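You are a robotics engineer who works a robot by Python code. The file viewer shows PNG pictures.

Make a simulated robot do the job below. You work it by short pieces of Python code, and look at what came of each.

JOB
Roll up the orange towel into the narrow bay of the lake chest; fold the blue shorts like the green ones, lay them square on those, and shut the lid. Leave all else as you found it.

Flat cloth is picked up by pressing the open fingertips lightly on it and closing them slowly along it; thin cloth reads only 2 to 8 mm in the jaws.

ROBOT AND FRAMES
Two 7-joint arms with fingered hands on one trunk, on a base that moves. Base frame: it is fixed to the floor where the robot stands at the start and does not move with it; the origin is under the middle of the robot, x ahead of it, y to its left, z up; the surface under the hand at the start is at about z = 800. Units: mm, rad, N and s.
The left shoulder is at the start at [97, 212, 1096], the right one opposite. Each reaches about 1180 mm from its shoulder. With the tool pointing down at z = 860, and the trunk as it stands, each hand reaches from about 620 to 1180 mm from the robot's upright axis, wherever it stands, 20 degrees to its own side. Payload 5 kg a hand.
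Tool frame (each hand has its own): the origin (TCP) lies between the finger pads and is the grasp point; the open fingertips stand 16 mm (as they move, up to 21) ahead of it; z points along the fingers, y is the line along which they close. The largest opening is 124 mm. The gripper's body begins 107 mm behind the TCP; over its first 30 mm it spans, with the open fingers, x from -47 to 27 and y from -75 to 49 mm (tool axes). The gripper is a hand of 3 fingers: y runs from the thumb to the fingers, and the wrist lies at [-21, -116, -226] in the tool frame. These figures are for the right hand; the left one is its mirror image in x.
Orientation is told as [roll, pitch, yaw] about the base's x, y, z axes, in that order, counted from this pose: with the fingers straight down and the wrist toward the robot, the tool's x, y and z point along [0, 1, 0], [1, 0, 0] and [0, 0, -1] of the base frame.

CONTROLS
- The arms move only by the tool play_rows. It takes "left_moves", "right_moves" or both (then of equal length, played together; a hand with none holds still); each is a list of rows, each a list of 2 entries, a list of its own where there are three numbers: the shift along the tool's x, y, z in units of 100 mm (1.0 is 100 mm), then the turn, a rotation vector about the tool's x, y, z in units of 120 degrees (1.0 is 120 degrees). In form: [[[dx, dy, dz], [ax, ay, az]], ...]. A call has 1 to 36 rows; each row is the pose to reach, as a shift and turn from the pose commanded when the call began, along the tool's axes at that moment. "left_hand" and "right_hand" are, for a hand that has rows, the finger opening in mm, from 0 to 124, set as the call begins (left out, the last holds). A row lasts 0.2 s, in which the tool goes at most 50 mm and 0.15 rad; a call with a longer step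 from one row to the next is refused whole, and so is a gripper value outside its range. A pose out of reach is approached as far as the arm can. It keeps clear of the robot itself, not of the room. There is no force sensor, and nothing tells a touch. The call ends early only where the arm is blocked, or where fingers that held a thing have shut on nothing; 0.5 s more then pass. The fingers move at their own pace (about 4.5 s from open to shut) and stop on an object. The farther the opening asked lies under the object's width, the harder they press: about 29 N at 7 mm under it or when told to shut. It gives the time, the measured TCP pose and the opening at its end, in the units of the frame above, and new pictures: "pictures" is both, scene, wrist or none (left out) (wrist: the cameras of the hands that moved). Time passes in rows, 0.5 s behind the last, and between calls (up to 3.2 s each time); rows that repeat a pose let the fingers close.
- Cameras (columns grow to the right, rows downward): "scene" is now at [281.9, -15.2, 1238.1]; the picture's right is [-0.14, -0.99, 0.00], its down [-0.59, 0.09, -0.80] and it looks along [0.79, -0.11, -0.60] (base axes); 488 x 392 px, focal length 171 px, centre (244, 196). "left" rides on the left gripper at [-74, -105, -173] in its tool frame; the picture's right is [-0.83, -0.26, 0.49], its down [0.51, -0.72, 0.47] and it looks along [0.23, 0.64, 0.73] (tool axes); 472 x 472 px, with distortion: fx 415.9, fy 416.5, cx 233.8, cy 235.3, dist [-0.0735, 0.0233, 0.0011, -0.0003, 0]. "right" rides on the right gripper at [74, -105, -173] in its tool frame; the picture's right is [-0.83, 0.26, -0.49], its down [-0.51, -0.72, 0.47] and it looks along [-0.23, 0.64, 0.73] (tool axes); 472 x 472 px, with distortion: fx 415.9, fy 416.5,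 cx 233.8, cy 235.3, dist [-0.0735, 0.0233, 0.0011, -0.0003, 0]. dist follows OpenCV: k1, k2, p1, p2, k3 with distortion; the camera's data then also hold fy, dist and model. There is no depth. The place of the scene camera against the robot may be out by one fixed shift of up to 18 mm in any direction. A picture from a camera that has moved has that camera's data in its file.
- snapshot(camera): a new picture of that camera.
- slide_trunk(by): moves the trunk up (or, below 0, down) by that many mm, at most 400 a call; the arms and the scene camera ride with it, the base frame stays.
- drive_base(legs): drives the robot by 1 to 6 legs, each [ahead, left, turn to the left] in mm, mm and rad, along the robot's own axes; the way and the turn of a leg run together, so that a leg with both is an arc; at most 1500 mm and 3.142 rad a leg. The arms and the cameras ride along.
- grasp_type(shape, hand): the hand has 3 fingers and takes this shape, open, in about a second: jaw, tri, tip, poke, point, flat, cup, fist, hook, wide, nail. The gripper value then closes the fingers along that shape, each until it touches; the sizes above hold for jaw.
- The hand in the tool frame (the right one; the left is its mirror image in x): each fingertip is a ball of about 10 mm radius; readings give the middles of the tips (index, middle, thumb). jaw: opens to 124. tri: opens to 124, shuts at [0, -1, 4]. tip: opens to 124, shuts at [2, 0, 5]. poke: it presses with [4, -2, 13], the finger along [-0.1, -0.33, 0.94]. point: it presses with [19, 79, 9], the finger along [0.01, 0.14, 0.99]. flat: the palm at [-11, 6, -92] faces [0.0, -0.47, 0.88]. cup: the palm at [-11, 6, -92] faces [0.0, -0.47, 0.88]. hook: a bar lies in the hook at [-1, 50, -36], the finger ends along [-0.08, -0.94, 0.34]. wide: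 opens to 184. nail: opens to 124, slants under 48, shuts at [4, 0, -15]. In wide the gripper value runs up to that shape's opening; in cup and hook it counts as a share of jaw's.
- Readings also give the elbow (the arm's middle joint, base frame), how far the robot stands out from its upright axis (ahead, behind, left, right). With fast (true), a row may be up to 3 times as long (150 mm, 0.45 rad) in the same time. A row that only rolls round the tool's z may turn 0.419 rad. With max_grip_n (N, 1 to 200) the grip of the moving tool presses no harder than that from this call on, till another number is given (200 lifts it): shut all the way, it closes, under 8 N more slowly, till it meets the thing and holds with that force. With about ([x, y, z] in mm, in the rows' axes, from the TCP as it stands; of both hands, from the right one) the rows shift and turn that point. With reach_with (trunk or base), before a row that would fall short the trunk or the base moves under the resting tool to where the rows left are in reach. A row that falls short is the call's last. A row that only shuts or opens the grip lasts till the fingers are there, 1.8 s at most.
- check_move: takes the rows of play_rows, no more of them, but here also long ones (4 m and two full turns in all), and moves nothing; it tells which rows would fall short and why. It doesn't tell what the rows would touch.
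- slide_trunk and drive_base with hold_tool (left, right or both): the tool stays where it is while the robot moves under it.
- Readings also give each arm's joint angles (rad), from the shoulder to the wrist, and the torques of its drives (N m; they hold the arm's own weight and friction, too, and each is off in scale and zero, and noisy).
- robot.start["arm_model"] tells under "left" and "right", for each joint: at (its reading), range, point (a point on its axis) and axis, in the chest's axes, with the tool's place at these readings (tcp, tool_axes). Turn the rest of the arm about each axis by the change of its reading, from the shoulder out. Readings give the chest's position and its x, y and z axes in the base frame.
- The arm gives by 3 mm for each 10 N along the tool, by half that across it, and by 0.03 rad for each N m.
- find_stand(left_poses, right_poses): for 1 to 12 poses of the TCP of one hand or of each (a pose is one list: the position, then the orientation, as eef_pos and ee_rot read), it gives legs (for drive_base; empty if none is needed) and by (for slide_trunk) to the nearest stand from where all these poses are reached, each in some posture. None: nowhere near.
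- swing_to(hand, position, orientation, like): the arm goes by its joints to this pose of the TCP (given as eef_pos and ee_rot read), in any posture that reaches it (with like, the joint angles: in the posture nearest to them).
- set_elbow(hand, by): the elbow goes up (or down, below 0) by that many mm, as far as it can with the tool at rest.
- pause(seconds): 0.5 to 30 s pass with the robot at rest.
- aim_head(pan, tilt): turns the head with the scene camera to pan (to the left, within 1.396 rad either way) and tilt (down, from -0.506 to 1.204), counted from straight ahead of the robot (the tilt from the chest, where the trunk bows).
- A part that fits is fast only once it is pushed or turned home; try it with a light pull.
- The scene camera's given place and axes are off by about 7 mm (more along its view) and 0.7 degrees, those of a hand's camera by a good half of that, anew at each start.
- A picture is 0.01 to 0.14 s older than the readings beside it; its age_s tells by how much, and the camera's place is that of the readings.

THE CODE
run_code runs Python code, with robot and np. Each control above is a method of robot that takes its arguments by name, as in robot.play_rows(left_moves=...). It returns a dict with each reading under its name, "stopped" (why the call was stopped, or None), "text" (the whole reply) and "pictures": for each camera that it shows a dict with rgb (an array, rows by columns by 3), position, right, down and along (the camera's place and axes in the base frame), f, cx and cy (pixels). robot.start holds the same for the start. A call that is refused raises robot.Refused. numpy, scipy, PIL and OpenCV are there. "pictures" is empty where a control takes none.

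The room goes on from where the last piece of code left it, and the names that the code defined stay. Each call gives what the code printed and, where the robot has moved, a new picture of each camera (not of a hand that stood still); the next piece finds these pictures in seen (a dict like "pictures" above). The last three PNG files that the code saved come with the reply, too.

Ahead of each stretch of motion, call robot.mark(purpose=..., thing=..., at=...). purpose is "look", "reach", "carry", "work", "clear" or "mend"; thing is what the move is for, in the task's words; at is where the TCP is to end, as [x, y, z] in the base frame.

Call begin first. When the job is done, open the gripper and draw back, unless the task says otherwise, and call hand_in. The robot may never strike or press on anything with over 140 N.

Request:
begin()

```text
The code runs in /workdir/runs/start0.
clock: 0.0
left_eef_pos: [822.2, 135.5, 970.0]
left_ee_rot: [-0.002, 0.003, 0.005]
left_opening: 123.7
left_shape: jaw
left_fingertips: [[-9.1, 71.3, 3.8], [16.4, 71.9, 4.3], [0.1, -72.3, 1.4]]
left_joint angles: [1.85, 0.635, -0.887, 1.824, 0.843, -1.709, 0.867]
left_joint torques: [41.27, 1.63, 16.64, 3.2, -0.99, 1.01, 0.0]
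left_elbow: [482.9, 473.8, 983.0]
right_eef_pos: [680.8, -425.3, 944.4]
right_ee_rot: [0.005, 0.0, -0.009]
right_opening: 123.7
right_shape: jaw
right_fingertips: [[9.7, 71.5, 4.0], [-15.5, 71.9, 4.9], [-0.5, -72.3, 1.8]]
right_joint angles: [0.394, 2.211, 0.003, 2.08, 1.496, -0.545, 0.873]
right_joint torques: [23.78, 25.99, 14.66, -9.23, -0.48, 0.99, -0.04]
right_elbow: [197.1, -595.0, 1366.9]
trunk travel left (down, up): [-285.0, 278.0]
robot x, y, heading: [-1.7, -0.3, -0.001]
stands out: [920.0, 300.0, 570.0, 690.0]
chest position: [80.5, -0.0, 1107.8]
chest axes: [[0.8124, 0.0, -0.5831], [0.0, 1.0, 0.0], [0.5831, 0.0, 0.8124]]
head pan, tilt: [-0.141, 0.644]
at 0 s; pictures: scene, right, left
```

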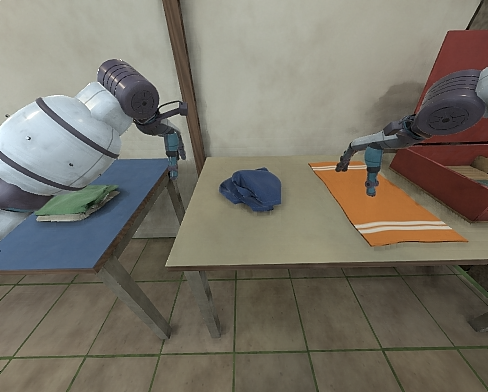

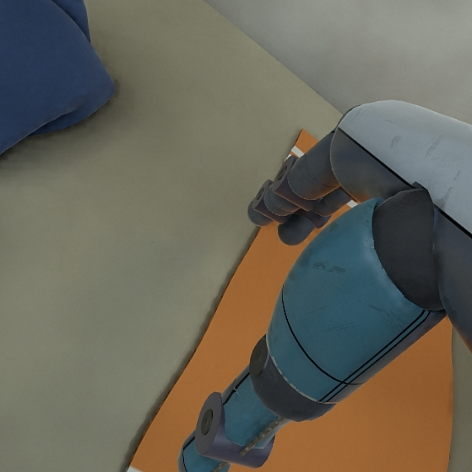

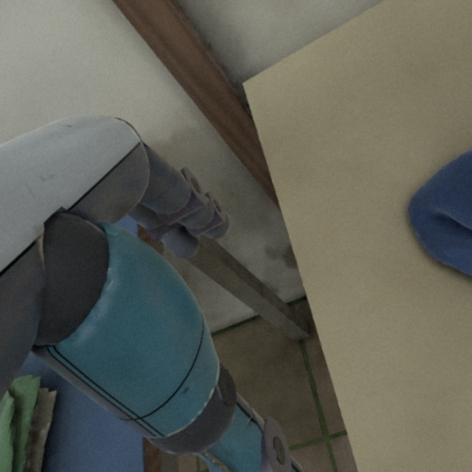

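```python
import numpy as np, cv2
from PIL import Image
s=robot.start
print(s.keys())
for k,v in s['pictures'].items():
    print(k,{a:(b if a!='rgb' else b.shape) for a,b in v.items()})
print(s['arm_model'])
def big(p,name,k=3,box=None):
    im=p['rgb'] if isinstance(p,dict) else p
    if box: im=im[box[1]:box[3],box[0]:box[2]]
    im=cv2.resize(np.ascontiguousarray(im),None,fx=k,fy=k,interpolation=cv2.INTER_CUBIC)
    Image.fromarray(im).save(name)
big(s['pictures']['scene'],'a.png',3)
```

```text
dict_keys(['stopped', 'text', 'clock', 'left_eef_pos', 'left_ee_rot', 'left_opening', 'left_shape', 'left_fingertips', 'left_joint angles', 'left_joint torques', 'left_elbow', 'right_eef_pos', 'right_ee_rot', 'right_opening', 'right_shape', 'right_fingertips', 'right_joint angles', 'right_joint torques', 'right_elbow', 'trunk travel left (down, up)', 'robot x, y, heading', 'stands out', 'chest position', 'chest axes', 'head pan, tilt', 'pictures', 'arm_model'])
scene {'position': array([ 281.9,  -15.2, 1238.1]), 'right': array([-0.1416, -0.9899,  0.    ]), 'down': array([-0.5946,  0.085 , -0.7995]), 'along': array([ 0.7914, -0.1132, -0.6007]), 'f': 171.1, 'cx': 244.0, 'cy': 196.0, 'age_s': 0.034, 'rgb': (392, 488, 3)}
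right {'position': array([ 576.1, -352. , 1116.8]), 'right': array([ 0.253 , -0.836 ,  0.4869]), 'down': array([-0.7265, -0.4966, -0.4749]), 'along': array([ 0.6388, -0.2335, -0.733 ]), 'f': 415.9, 'cx': 233.8, 'cy': 235.3, 'fy': 416.5, 'dist': array([-0.0735,  0.0233,  0.0011, -0.0003,  0.    ]), 'model': 'radial', 'age_s': 0.031, 'rgb': (472, 472, 3)}
left {'position': array([ 719.2,   61.9, 1143.1]), 'right': array([-0.2591, -0.8319, -0.4907]), 'down': array([-0.7259,  0.5029, -0.4693]), 'along': array([ 0.6372,  0.2345, -0.7341]), 'f': 415.9, 'cx': 233.8, 'cy': 235.3, 'fy': 416.5, 'dist': array([-0.0735,  0.0233,  0.0011, -0.0003,  0.    ]), 'model': 'radial', 'age_s': 0.02, 'rgb': (472, 472, 3)}
{'left': {'at': [1.85092, 0.636, -0.8861, 1.82422, 0.84387, -1.70798, 0.86778], 'range': [[-1.15192, 2.96706], [-0.40143, 2.56563], [-2.56563, 2.56563], [0.03491, 2.51327], [-2.86234, 2.86234], [-2.00713, 2.00713], [-3.00197, 3.00197]], 'point': [[20.0, 127.9, 0.0], [20.0, 211.7, 0.0], [130.9, 297.0, 31.9], [399.4, 473.5, 132.8], [437.9, 382.3, 239.8], [457.4, 156.4, 436.7], [509.9, 156.5, 420.2]], 'axis': [[0.0, -1.0, 0.0], [-0.2764, 0.0, 0.961], [-0.7731, -0.594, -0.2224], [0.5752, -0.5088, -0.6405], [-0.065, 0.7521, -0.6558], [-0.227, -0.6511, -0.7242], [-0.9537, -0.002, 0.3008]], 'slides': [False, False, False, False, False, False, False], 'tcp': [682.7, 135.3, 320.5], 'tool_axes': [[-0.0038, 1.0, -0.0051], [0.8142, 0.006, 0.5806], [0.5806, -0.002, -0.8142]]}, 'right': {'at': [0.39444, 2.21203, 0.00332, 2.08008, 1.49505, -0.54524, 0.87179], 'range': [[-1.15192, 2.96706], [-0.40143, 2.56563], [-2.56563, 2.56563], [0.03491, 2.51327], [-2.86234, 2.86234], [-2.00713, 2.00713], [-3.00197, 3.00197]], 'point': [[20.0, -128.0, 0.0], [20.0, -211.7, 0.0], [-13.0, -326.7, 79.3], [-56.9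, -595.0, 278.1], [81.7, -564.7, 311.8], [357.1, -446.9, 332.4], [409.7, -446.9, 316.0]], 'axis': [[0.0, -1.0, 0.0], [-0.9232, 0.0, -0.3843], [-0.2299, -0.8014, 0.5522], [-0.311, 0.5982, 0.7386], [0.9173, 0.3924, 0.0684], [0.2246, -0.6515, 0.7247], [0.9548, -0.0013, -0.2971]], 'slides': [False, False, False, False, False, False, False], 'tcp': [582.9, -425.4, 217.1], 'tool_axes': [[0.0044, 0.9999, 0.0097], [0.8119, -0.0092, 0.5837], [0.5838, 0.0053, -0.8119]]}}
at 0 s; pictures: a.png
```

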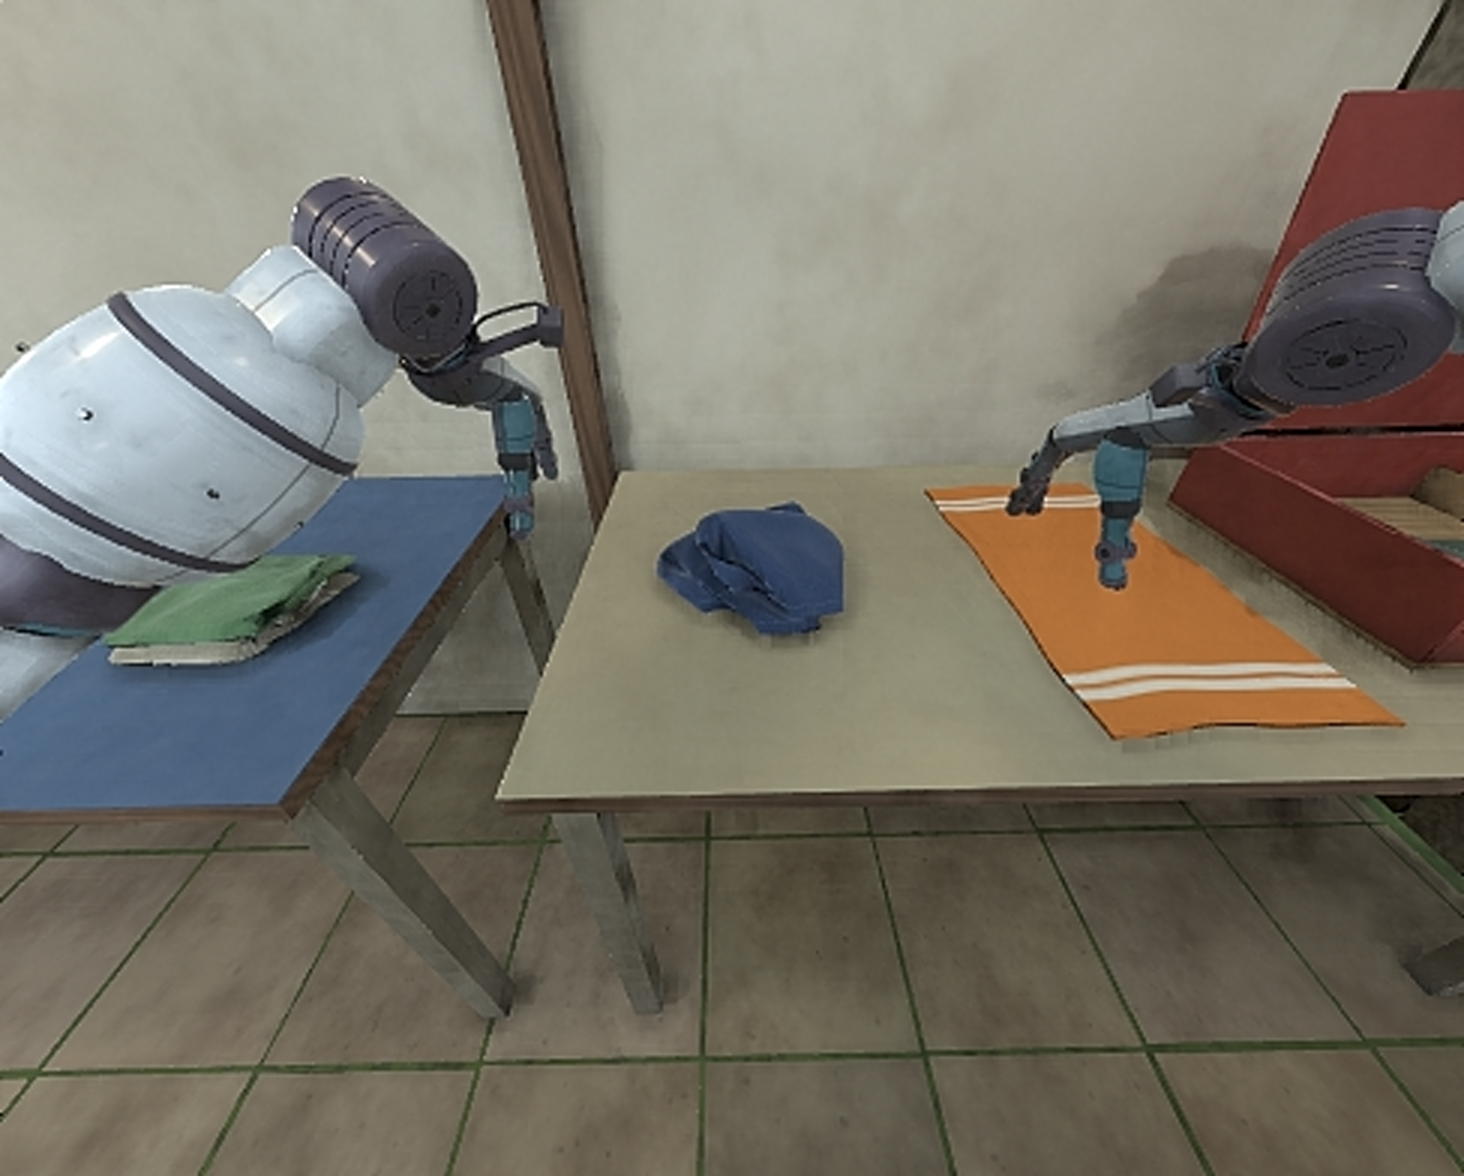

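```python
from scipy.spatial.transform import Rotation as Rot
def ray(p,u,v):
    if 'dist' in p and p.get('dist') is not None:
        K=np.array([[p['f'],0,p['cx']],[0,p.get('fy',p['f']),p['cy']],[0,0,1]])
        xy=cv2.undistortPoints(np.array([[[u,v]]],float),K,np.array(p['dist']))[0,0]
    else: xy=[(u-p['cx'])/p['f'],(v-p['cy'])/p['f']]
    d=np.array(p['along'])+xy[0]*np.array(p['right'])+xy[1]*np.array(p['down'])
    return d/np.linalg.norm(d)
def hit(p,u,v,z=800):
    d=ray(p,u,v); o=np.array(p['position']); return o+d*(z-o[2])/d[2]
def proj(p,P):
    P=np.atleast_2d(np.array(P,float))-np.array(p['position'])
    c=np.stack([P@p['right'],P@p['down'],P@p['along']],1)
    x=c[:,0]/c[:,2]; y=c[:,1]/c[:,2]
    if 'dist' in p:
        k1,k2,p1,p2,k3=p['dist']; r2=x*x+y*y; f=1+k1*r2+k2*r2*r2
        x,y=x*f+2*p1*x*y+p2*(r2+2*x*x), y*f+p1*(r2+2*y*y)+2*p2*x*y
    return np.stack([p['cx']+p['f']*x,p['cy']+p.get('fy',p['f'])*y],1)
def tri(*obs):
    A=np.zeros((3,3));b=np.zeros(3);L=[]
    for p,u,v in obs:
        d=ray(p,u,v);o=np.array(p['position']);M=np.eye(3)-np.outer(d,d);A+=M;b+=M@o;L.append((M,o))
    X=np.linalg.solve(A,b); return X.round(1),[round(float(np.linalg.norm(M@(X-o))),1) for M,o in L]
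S0=s['pictures']['scene'];R0=s['pictures']['right'];L0=s['pictures']['left']
robot.mark(purpose='look',thing='lake chest',at=[681,-425,944])
r=robot.aim_head(pan=-0.9,tilt=0.55); S1=r['pictures']['scene']; big(S1,'a.png',3)
robot.mark(purpose='look',thing='green shorts',at=[822,135,970])
r=robot.aim_head(pan=0.7,tilt=0.6); S2=r['pictures']['scene']; big(S2,'b.png',3)
print(r['text'])
for n,uv in dict(tl=(620,470),nl=(497,799),tw1=(925,490),tw2=(1113,739),tw3=(1405,724),tw4=(1090,484)).items(): print(n,hit(S0,uv[0]/3,uv[1]/3))
```

```text
clock: 3.6
left_eef_pos: [822.2, 135.5, 970.0]
left_ee_rot: [-0.002, 0.003, 0.005]
left_opening: 123.7
left_shape: jaw
left_fingertips: [[-9.1, 71.3, 3.8], [16.4, 71.9, 4.3], [0.1, -72.3, 1.4]]
left_joint angles: [1.85, 0.635, -0.887, 1.824, 0.843, -1.709, 0.867]
left_joint torques: [41.61, 1.84, 17.17, 2.86, -0.98, 0.89, 0.0]
left_elbow: [482.9, 473.8, 983.0]
right_eef_pos: [680.8, -425.3, 944.4]
right_ee_rot: [0.005, 0.0, -0.009]
right_opening: 123.7
right_shape: jaw
right_fingertips: [[9.7, 71.5, 4.0], [-15.5, 71.9, 4.9], [-0.5, -72.3, 1.8]]
right_joint angles: [0.394, 2.211, 0.003, 2.08, 1.496, -0.545, 0.873]
right_joint torques: [23.99, 26.1, 14.93, -9.14, -0.46, 1.05, -0.02]
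right_elbow: [197.1, -595.0, 1366.9]
trunk travel left (down, up): [-285.0, 278.0]
robot x, y, heading: [-1.7, -0.3, -0.001]
stands out: [920.0, 300.0, 570.0, 690.0]
chest position: [80.5, -0.0, 1107.8]
chest axes: [[0.8124, 0.0, -0.5831], [0.0, 1.0, 0.0], [0.5831, 0.0, 0.8124]]
head pan, tilt: [0.7, 0.6]
tl [1289.63544577   72.28402006  800.        ]
nl [570.31010423 161.54836782 800.        ]
tw1 [1114.65160517 -505.68027922  800.        ]
tw2 [ 549.91955425 -446.51878153  800.        ]
tw3 [ 523.56298248 -763.8849496   800.        ]
tw4 [1093.87774231 -834.87891148  800.        ]
at 4 s; pictures: scene, a.png, b.png
```

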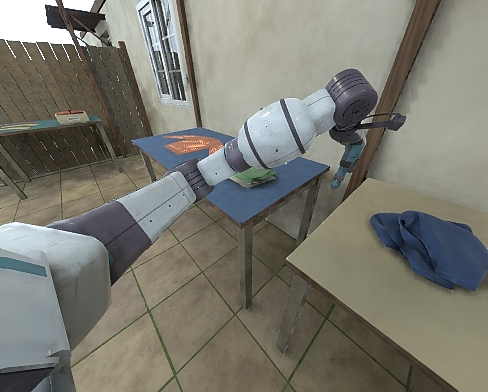

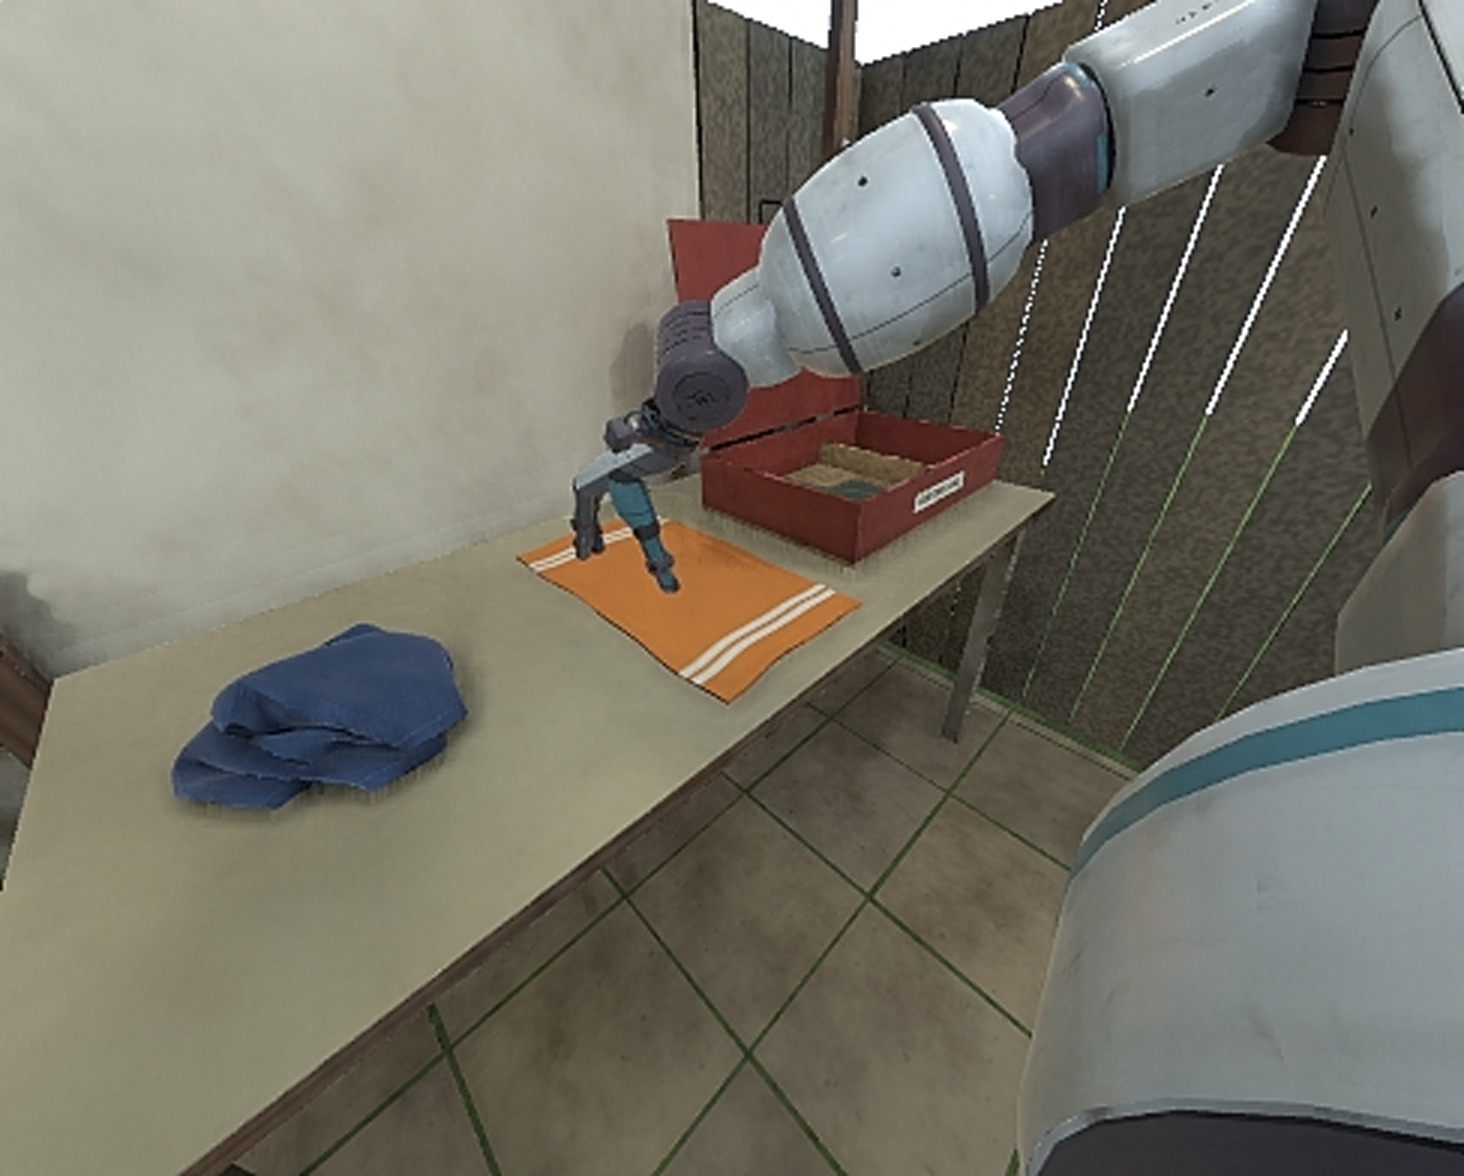

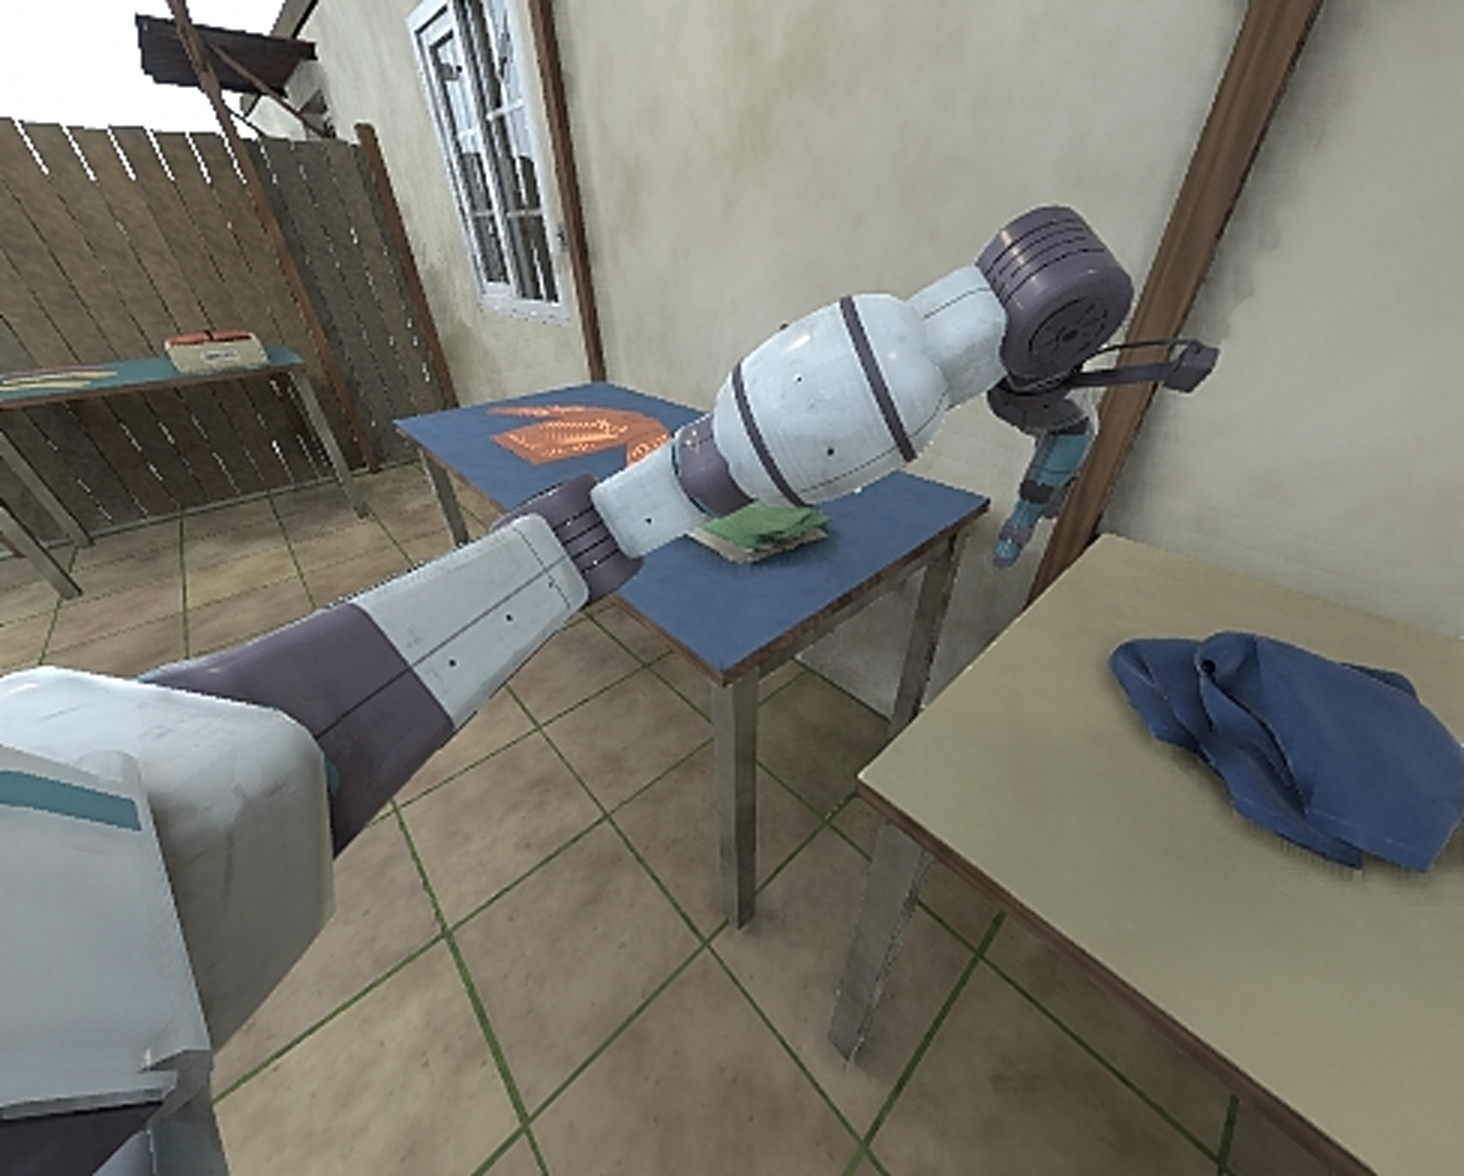

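```python
big(S1,'a.png',10,(225,120,345,200))
big(S2,'b.png',10,(0,95,120,150))
big(S0,'c.png',10,(20,170,140,235))
for n,uv in dict(fl=(853,562),fr=(995,480),bl=(703,505),tc=(1054,494),t1=(516,557),t2=(727,702),t3=(860,604)).items(): print(n,hit(S1,uv[0]/3,uv[1]/3))
```

```text
fl [ 581.67669315 -869.77037982  800.        ]
fr [  499.53691392 -1489.83489905   800.        ]
bl [ 973.79443002 -903.96251677  800.        ]
tc [  362.19717591 -1474.43723626   800.        ]
t1 [1080.89722073 -499.71202186  800.        ]
t2 [ 537.18916448 -448.05963202  800.        ]
t3 [ 508.46379941 -749.96456894  800.        ]
at 4 s; pictures: a.png, b.png, c.png
```

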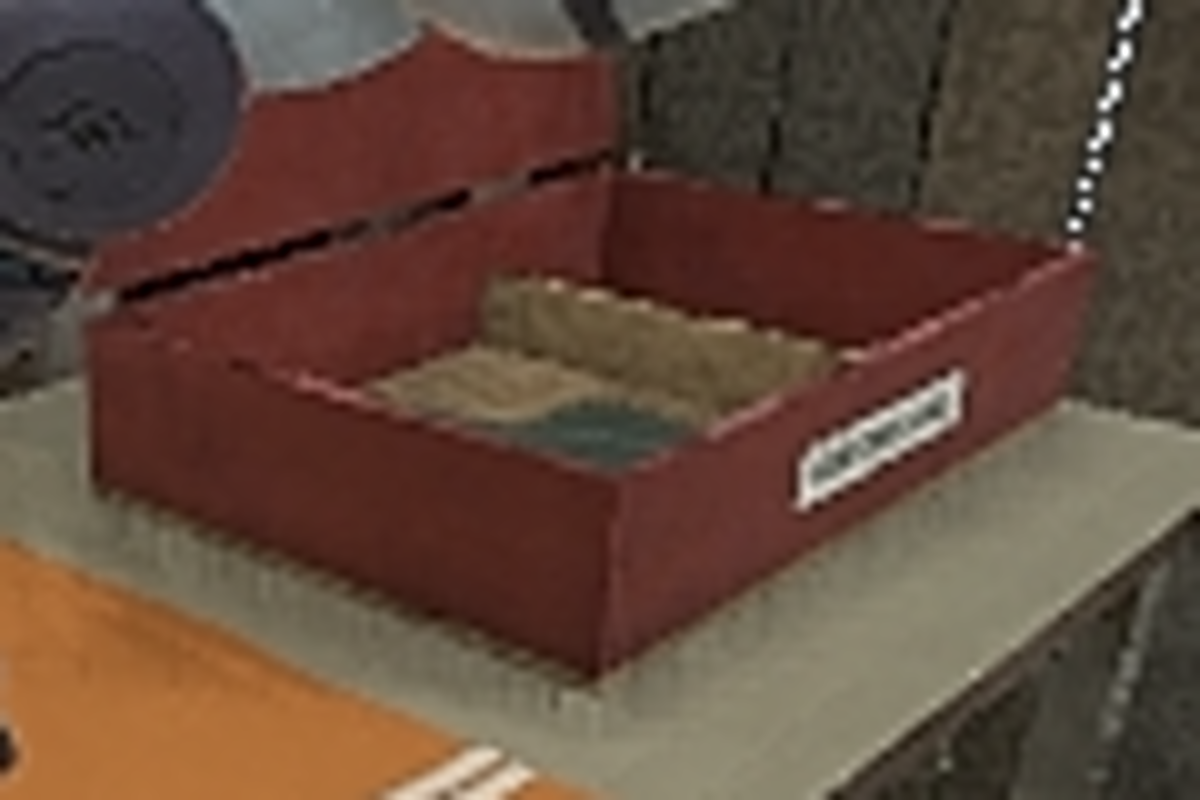

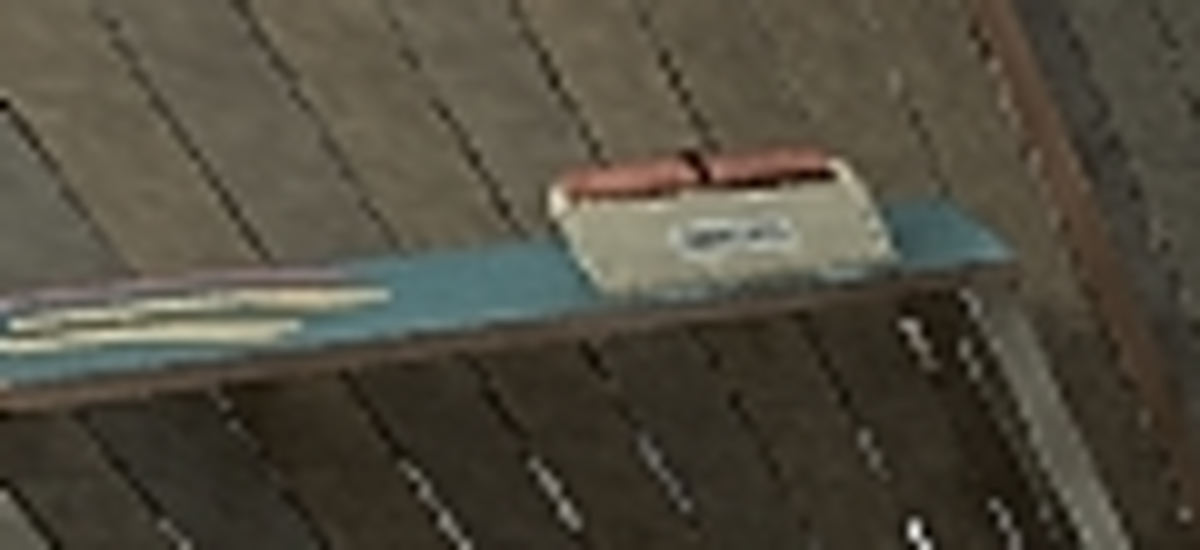

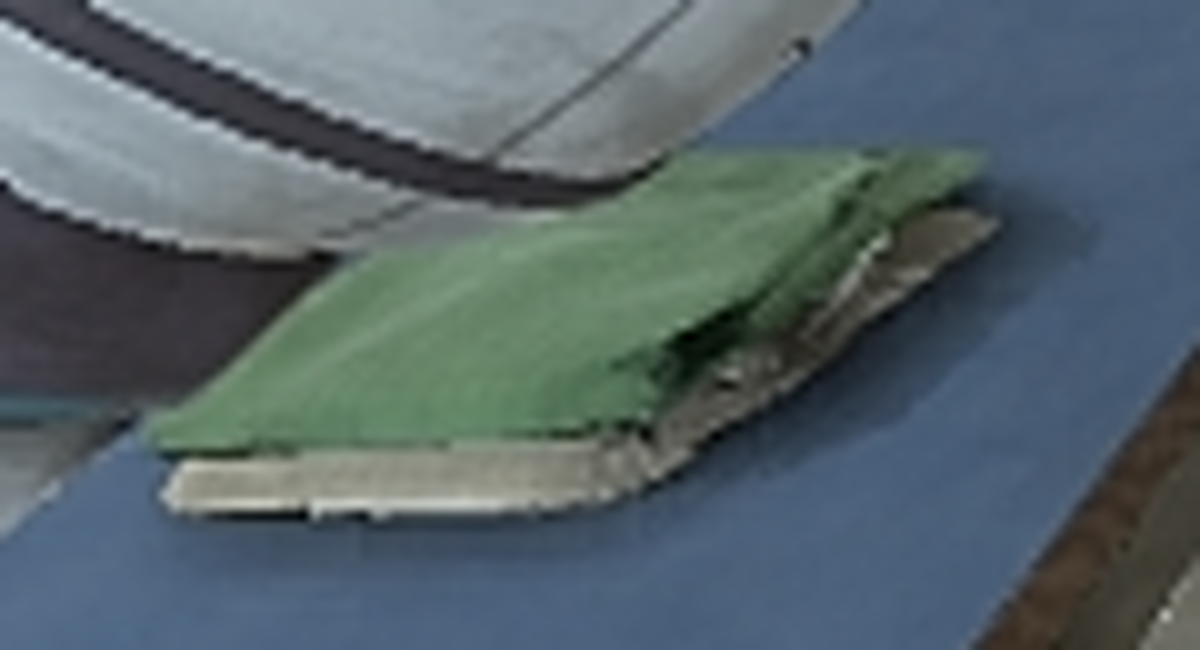

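```python
def height(p,u,v,xy):
    d=ray(p,u,v);o=np.array(p['position']); t=np.dot(np.array(xy[:2])-o[:2],d[:2])/np.dot(d[:2],d[:2]); return o+t*d
print(height(S1,225+615/10-.5,120+480/10-.5,hit(S1,225+597/10-.5,120+682/10-.5)))
print(height(S1,225+88/10-.5,120+320/10-.5,hit(S1,225+95/10-.5,120+492/10-.5)))
print(height(S1,225+1095/10-.5,120+252/10-.5,hit(S1,225+1060/10-.5,120+402/10-.5)))
print(hit(S1,225+597/10-.5,120+682/10-.5),hit(S1,225+95/10-.5,120+492/10-.5),hit(S1,225+1060/10-.5,120+402/10-.5))
print(height(S1,668/3,220/3,(1050,-910)))
# table corner triangulation
print(tri((S0,620/3-.33,470/3-.33),(L0,243,83)))
print(tri((S0,925/3-.33,490/3-.33),(R0,302,128)))
print(hit(L0,243,83),hit(R0,302,128))
print([m for m in dir(robot) if not m.startswith('_')])
```

```text
[ 584.9403105  -863.50506242  916.58015163]
[ 971.97654171 -897.08967054  918.00754382]
[  512.3278081  -1490.61461524   913.52147535]
[ 580.31930111 -865.53278999  800.        ] [ 971.31500719 -897.6843206   800.        ] [  508.41796573 -1491.36086363   800.        ]
[1045.98322658 -913.89707776 1331.21180967]
(array([1204.9,   72.3,  836.8]), [6.0, 6.0])
(array([1096.2, -495.2,  806.2]), [5.3, 5.3])
[1259.27691884   79.87893073  800.        ] [1096.42828398 -497.27590813  800.        ]
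['Refused', 'start']
at 4 s; pictures: none, as the robot has not moved
```

```python
robot.mark(purpose='reach',thing='orange towel',at=[560,-600,1100])
r=robot.slide_trunk(by=180); print(r['text'])
```

```text
clock: 6.3
left_eef_pos: [823.8, 135.1, 1148.1]
left_ee_rot: [-0.007, 0.005, 0.005]
left_opening: 123.7
left_shape: jaw
left_fingertips: [[-9.1, 71.3, 3.8], [16.4, 71.9, 4.3], [0.1, -72.3, 1.4]]
left_joint angles: [1.513, 0.459, -0.63, 1.721, 0.641, -1.81, 0.66]
left_joint torques: [43.27, 1.74, 13.91, 6.52, -0.67, 1.03, -0.02]
left_elbow: [466.1, 405.1, 1098.1]
right_eef_pos: [681.3, -425.7, 1122.6]
right_ee_rot: [0.005, 0.003, -0.009]
right_opening: 123.7
right_shape: jaw
right_fingertips: [[9.7, 71.5, 4.0], [-15.5, 71.9, 4.9], [-0.5, -72.3, 1.8]]
right_joint angles: [0.042, 2.066, 0.251, 1.998, 1.463, -0.723, 0.81]
right_joint torques: [26.87, 25.75, 17.71, -7.73, -0.47, 0.91, -0.09]
right_elbow: [181.9, -628.0, 1480.1]
trunk travel left (down, up): [-465.0, 98.0]
robot x, y, heading: [-1.6, -0.3, -0.001]
stands out: [920.0, 260.0, 500.0, 720.0]
chest position: [46.1, -0.2, 1281.8]
chest axes: [[0.9128, 0.0001, -0.4085], [-0.0001, 1.0, 0.0001], [0.4085, -0.0001, 0.9128]]
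head pan, tilt: [0.7, 0.6]
at 6 s; pictures: scene, right, left
```

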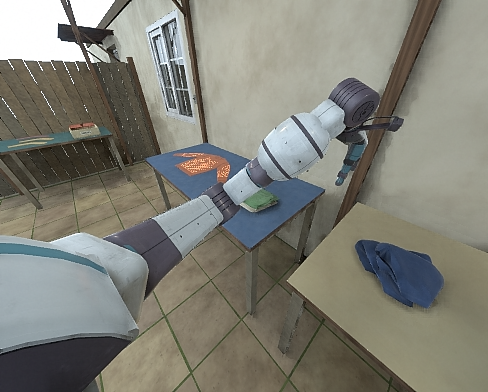

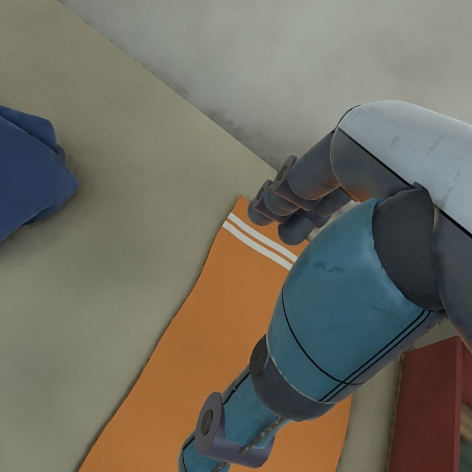

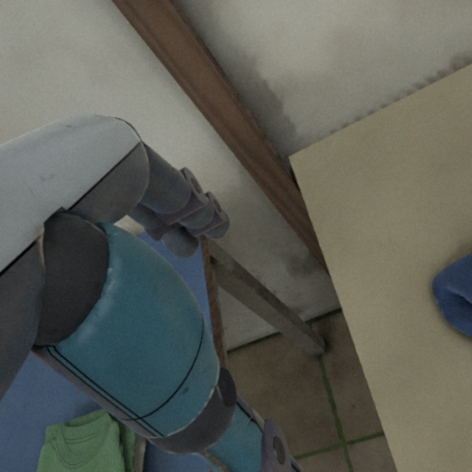

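```python
R1=seen['right'];L1=seen['left'];S3=seen['scene']
print(tri((L0,243,83),(L1,289,157)),tri((R0,302,128),(R1,242,195)))
robot.mark(purpose='reach',thing='orange towel',at=[560,-600,1100])
robot.aim_head(pan=-0.15,tilt=0.8)
r=robot.drive_base(legs=[[-70,-535,-0.115]]); print(r['text'])
S4=r['pictures']['scene']; big(S4,'a.png',3)
```

```text
(array([1266.8,   80.6,  795.2]), [0.5, 0.5]) (array([1095.4, -498.4,  800.4]), [1.3, 1.3])
clock: 13.4
left_eef_pos: [729.1, -503.8, 1149.9]
left_ee_rot: [-0.007, 0.003, -0.116]
left_opening: 123.7
left_shape: jaw
left_fingertips: [[-9.1, 71.3, 3.8], [16.4, 71.9, 4.3], [0.1, -72.3, 1.4]]
left_joint angles: [1.515, 0.459, -0.63, 1.723, 0.641, -1.81, 0.661]
left_joint torques: [43.28, 1.87, 14.12, 6.35, -0.68, 1.27, 0.03]
left_elbow: [407.0, -194.2, 1099.1]
right_eef_pos: [520.8, -1043.1, 1124.3]
right_ee_rot: [0.003, 0.0, -0.131]
right_opening: 123.7
right_shape: jaw
right_fingertips: [[9.7, 71.5, 4.0], [-15.5, 71.9, 4.9], [-0.5, -72.3, 1.8]]
right_joint angles: [0.042, 2.066, 0.251, 1.998, 1.463, -0.723, 0.81]
right_joint torques: [25.89, 26.7, 16.86, -7.58, -0.59, 0.94, -0.05]
right_elbow: [1.0, -1185.0, 1480.0]
trunk travel left (down, up): [-465.0, 98.0]
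robot x, y, heading: [-105.5, -539.9, -0.123]
stands out: [920.0, 260.0, 500.0, 720.0]
chest position: [-59.1, -544.1, 1281.8]
chest axes: [[0.9063, -0.1105, -0.4078], [0.1208, 0.9927, -0.0005], [0.4049, -0.0488, 0.9131]]
head pan, tilt: [-0.152, 0.799]
at 13 s; pictures: scene, right, left, a.png
```

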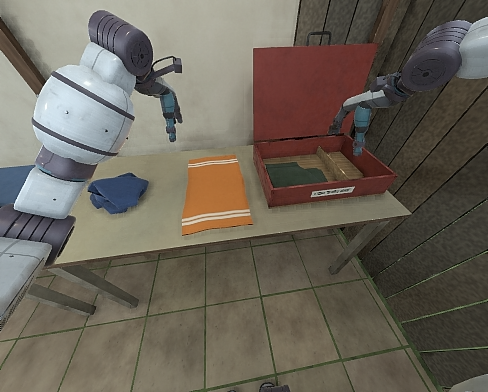

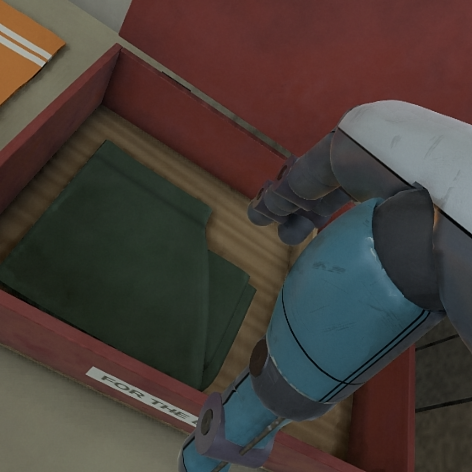

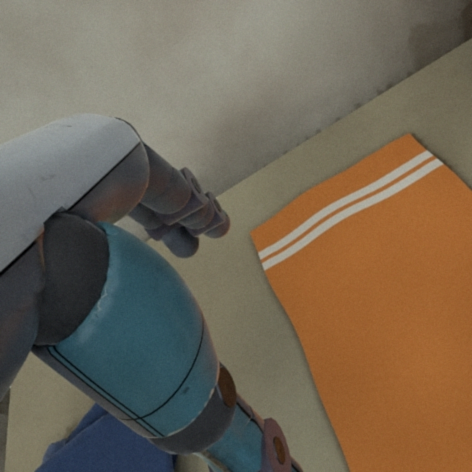

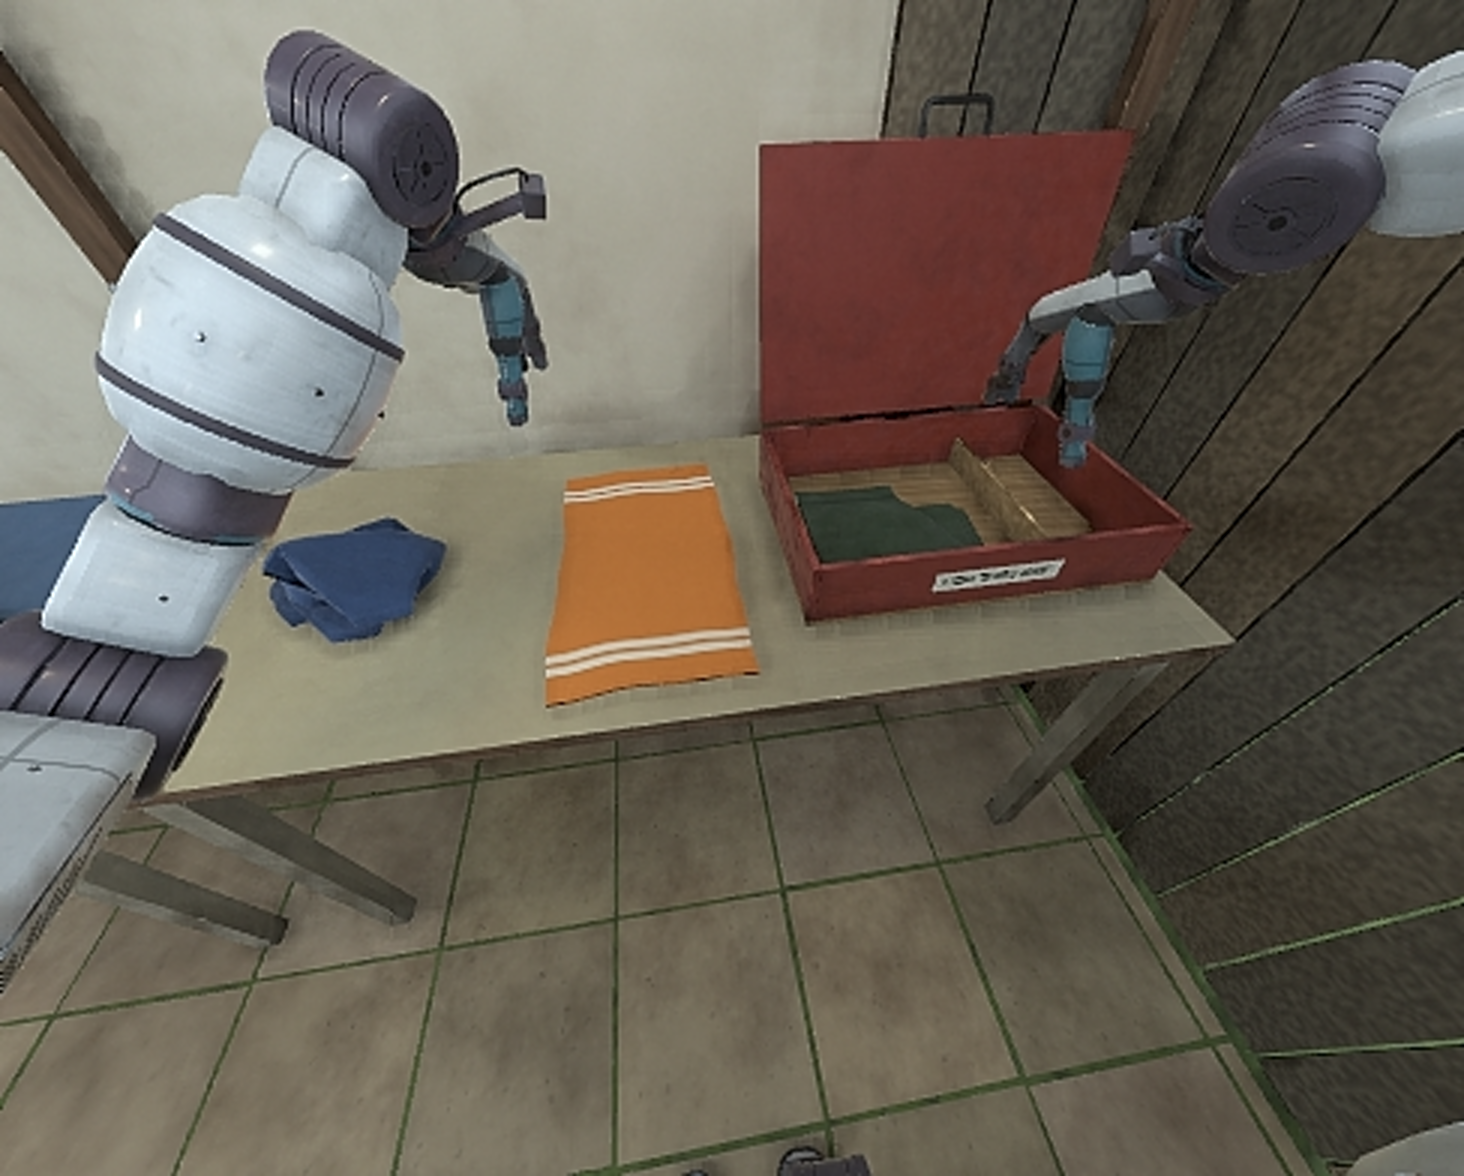

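```python
R2=seen['right'];L2=seen['left']
TH=-0.123
RT=Rot.from_euler('z',TH).as_matrix()
def W(p): return RT@np.array(p,float)     # table frame -> base
def T(p): return RT.T@np.array(p,float)   # base -> table frame
def ortho(p,a0,a1,b0,b1,z=800,k=2.0,gain=1.0,grid=50,name=None):
    # up = +a, left=+b
    H=int((a1-a0)*k);Wd=int((b1-b0)*k)
    A,B=np.meshgrid(a1-(np.arange(H)+.5)/k,b1-(np.arange(Wd)+.5)/k,indexing='ij')
    P=np.stack([A.ravel(),B.ravel(),np.full(A.size,z)],1)@RT.T
    uv=proj(p,P)
    c=(P-p['position'])@p['along']; uv[c<=0]=-10
    im=cv2.remap(np.ascontiguousarray(p['rgb']),uv[:,0].reshape(H,Wd).astype('f4'),uv[:,1].reshape(H,Wd).astype('f4'),cv2.INTER_CUBIC)
    im=np.clip(im.astype(float)*gain,0,255).astype('u1')
    if grid:
        ov=im.copy()
        for a in range(int(np.ceil(a0/grid))*grid,int(a1)+1,grid):
            y=int((a1-a)*k); cv2.line(ov,(0,y),(Wd,y),(255,255,255),1)
        for b in range(int(np.ceil(b0/grid))*grid,int(b1)+1,grid):
            x=int((b1-b)*k); cv2.line(ov,(x,0),(x,H),(255,255,255),1)
        im=cv2.addWeighted(ov,.22,im,.78,0)
        for a in range(int(np.ceil(a0/grid))*grid,int(a1)+1,grid):
            cv2.putText(im,str(a),(2,int((a1-a)*k)-2),0,.45,(255,255,0),1)
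        for b in range(int(np.ceil(b0/grid))*grid,int(b1)+1,grid):
            cv2.putText(im,str(b),(int((b1-b)*k)+2,12),0,.4,(255,255,0),1)
    if name: Image.fromarray(im).save(name)
    return im
ortho(R2,600,1150,-1450,-650,z=815,k=1.8,gain=2.2,name='a.png')
ortho(S4,450,1350,-1500,350,z=800,k=.85,grid=100,name='b.png')
im=np.clip(R2['rgb'].astype(float)*3.0,0,255).astype('u1'); big(im,'c.png',4,(0,110,300,420))
print(T([-105.5,-539.9,0]))
```

```text
[ -38.46257129 -548.76487735    0.        ]
at 13 s; pictures: a.png, b.png, c.png
```

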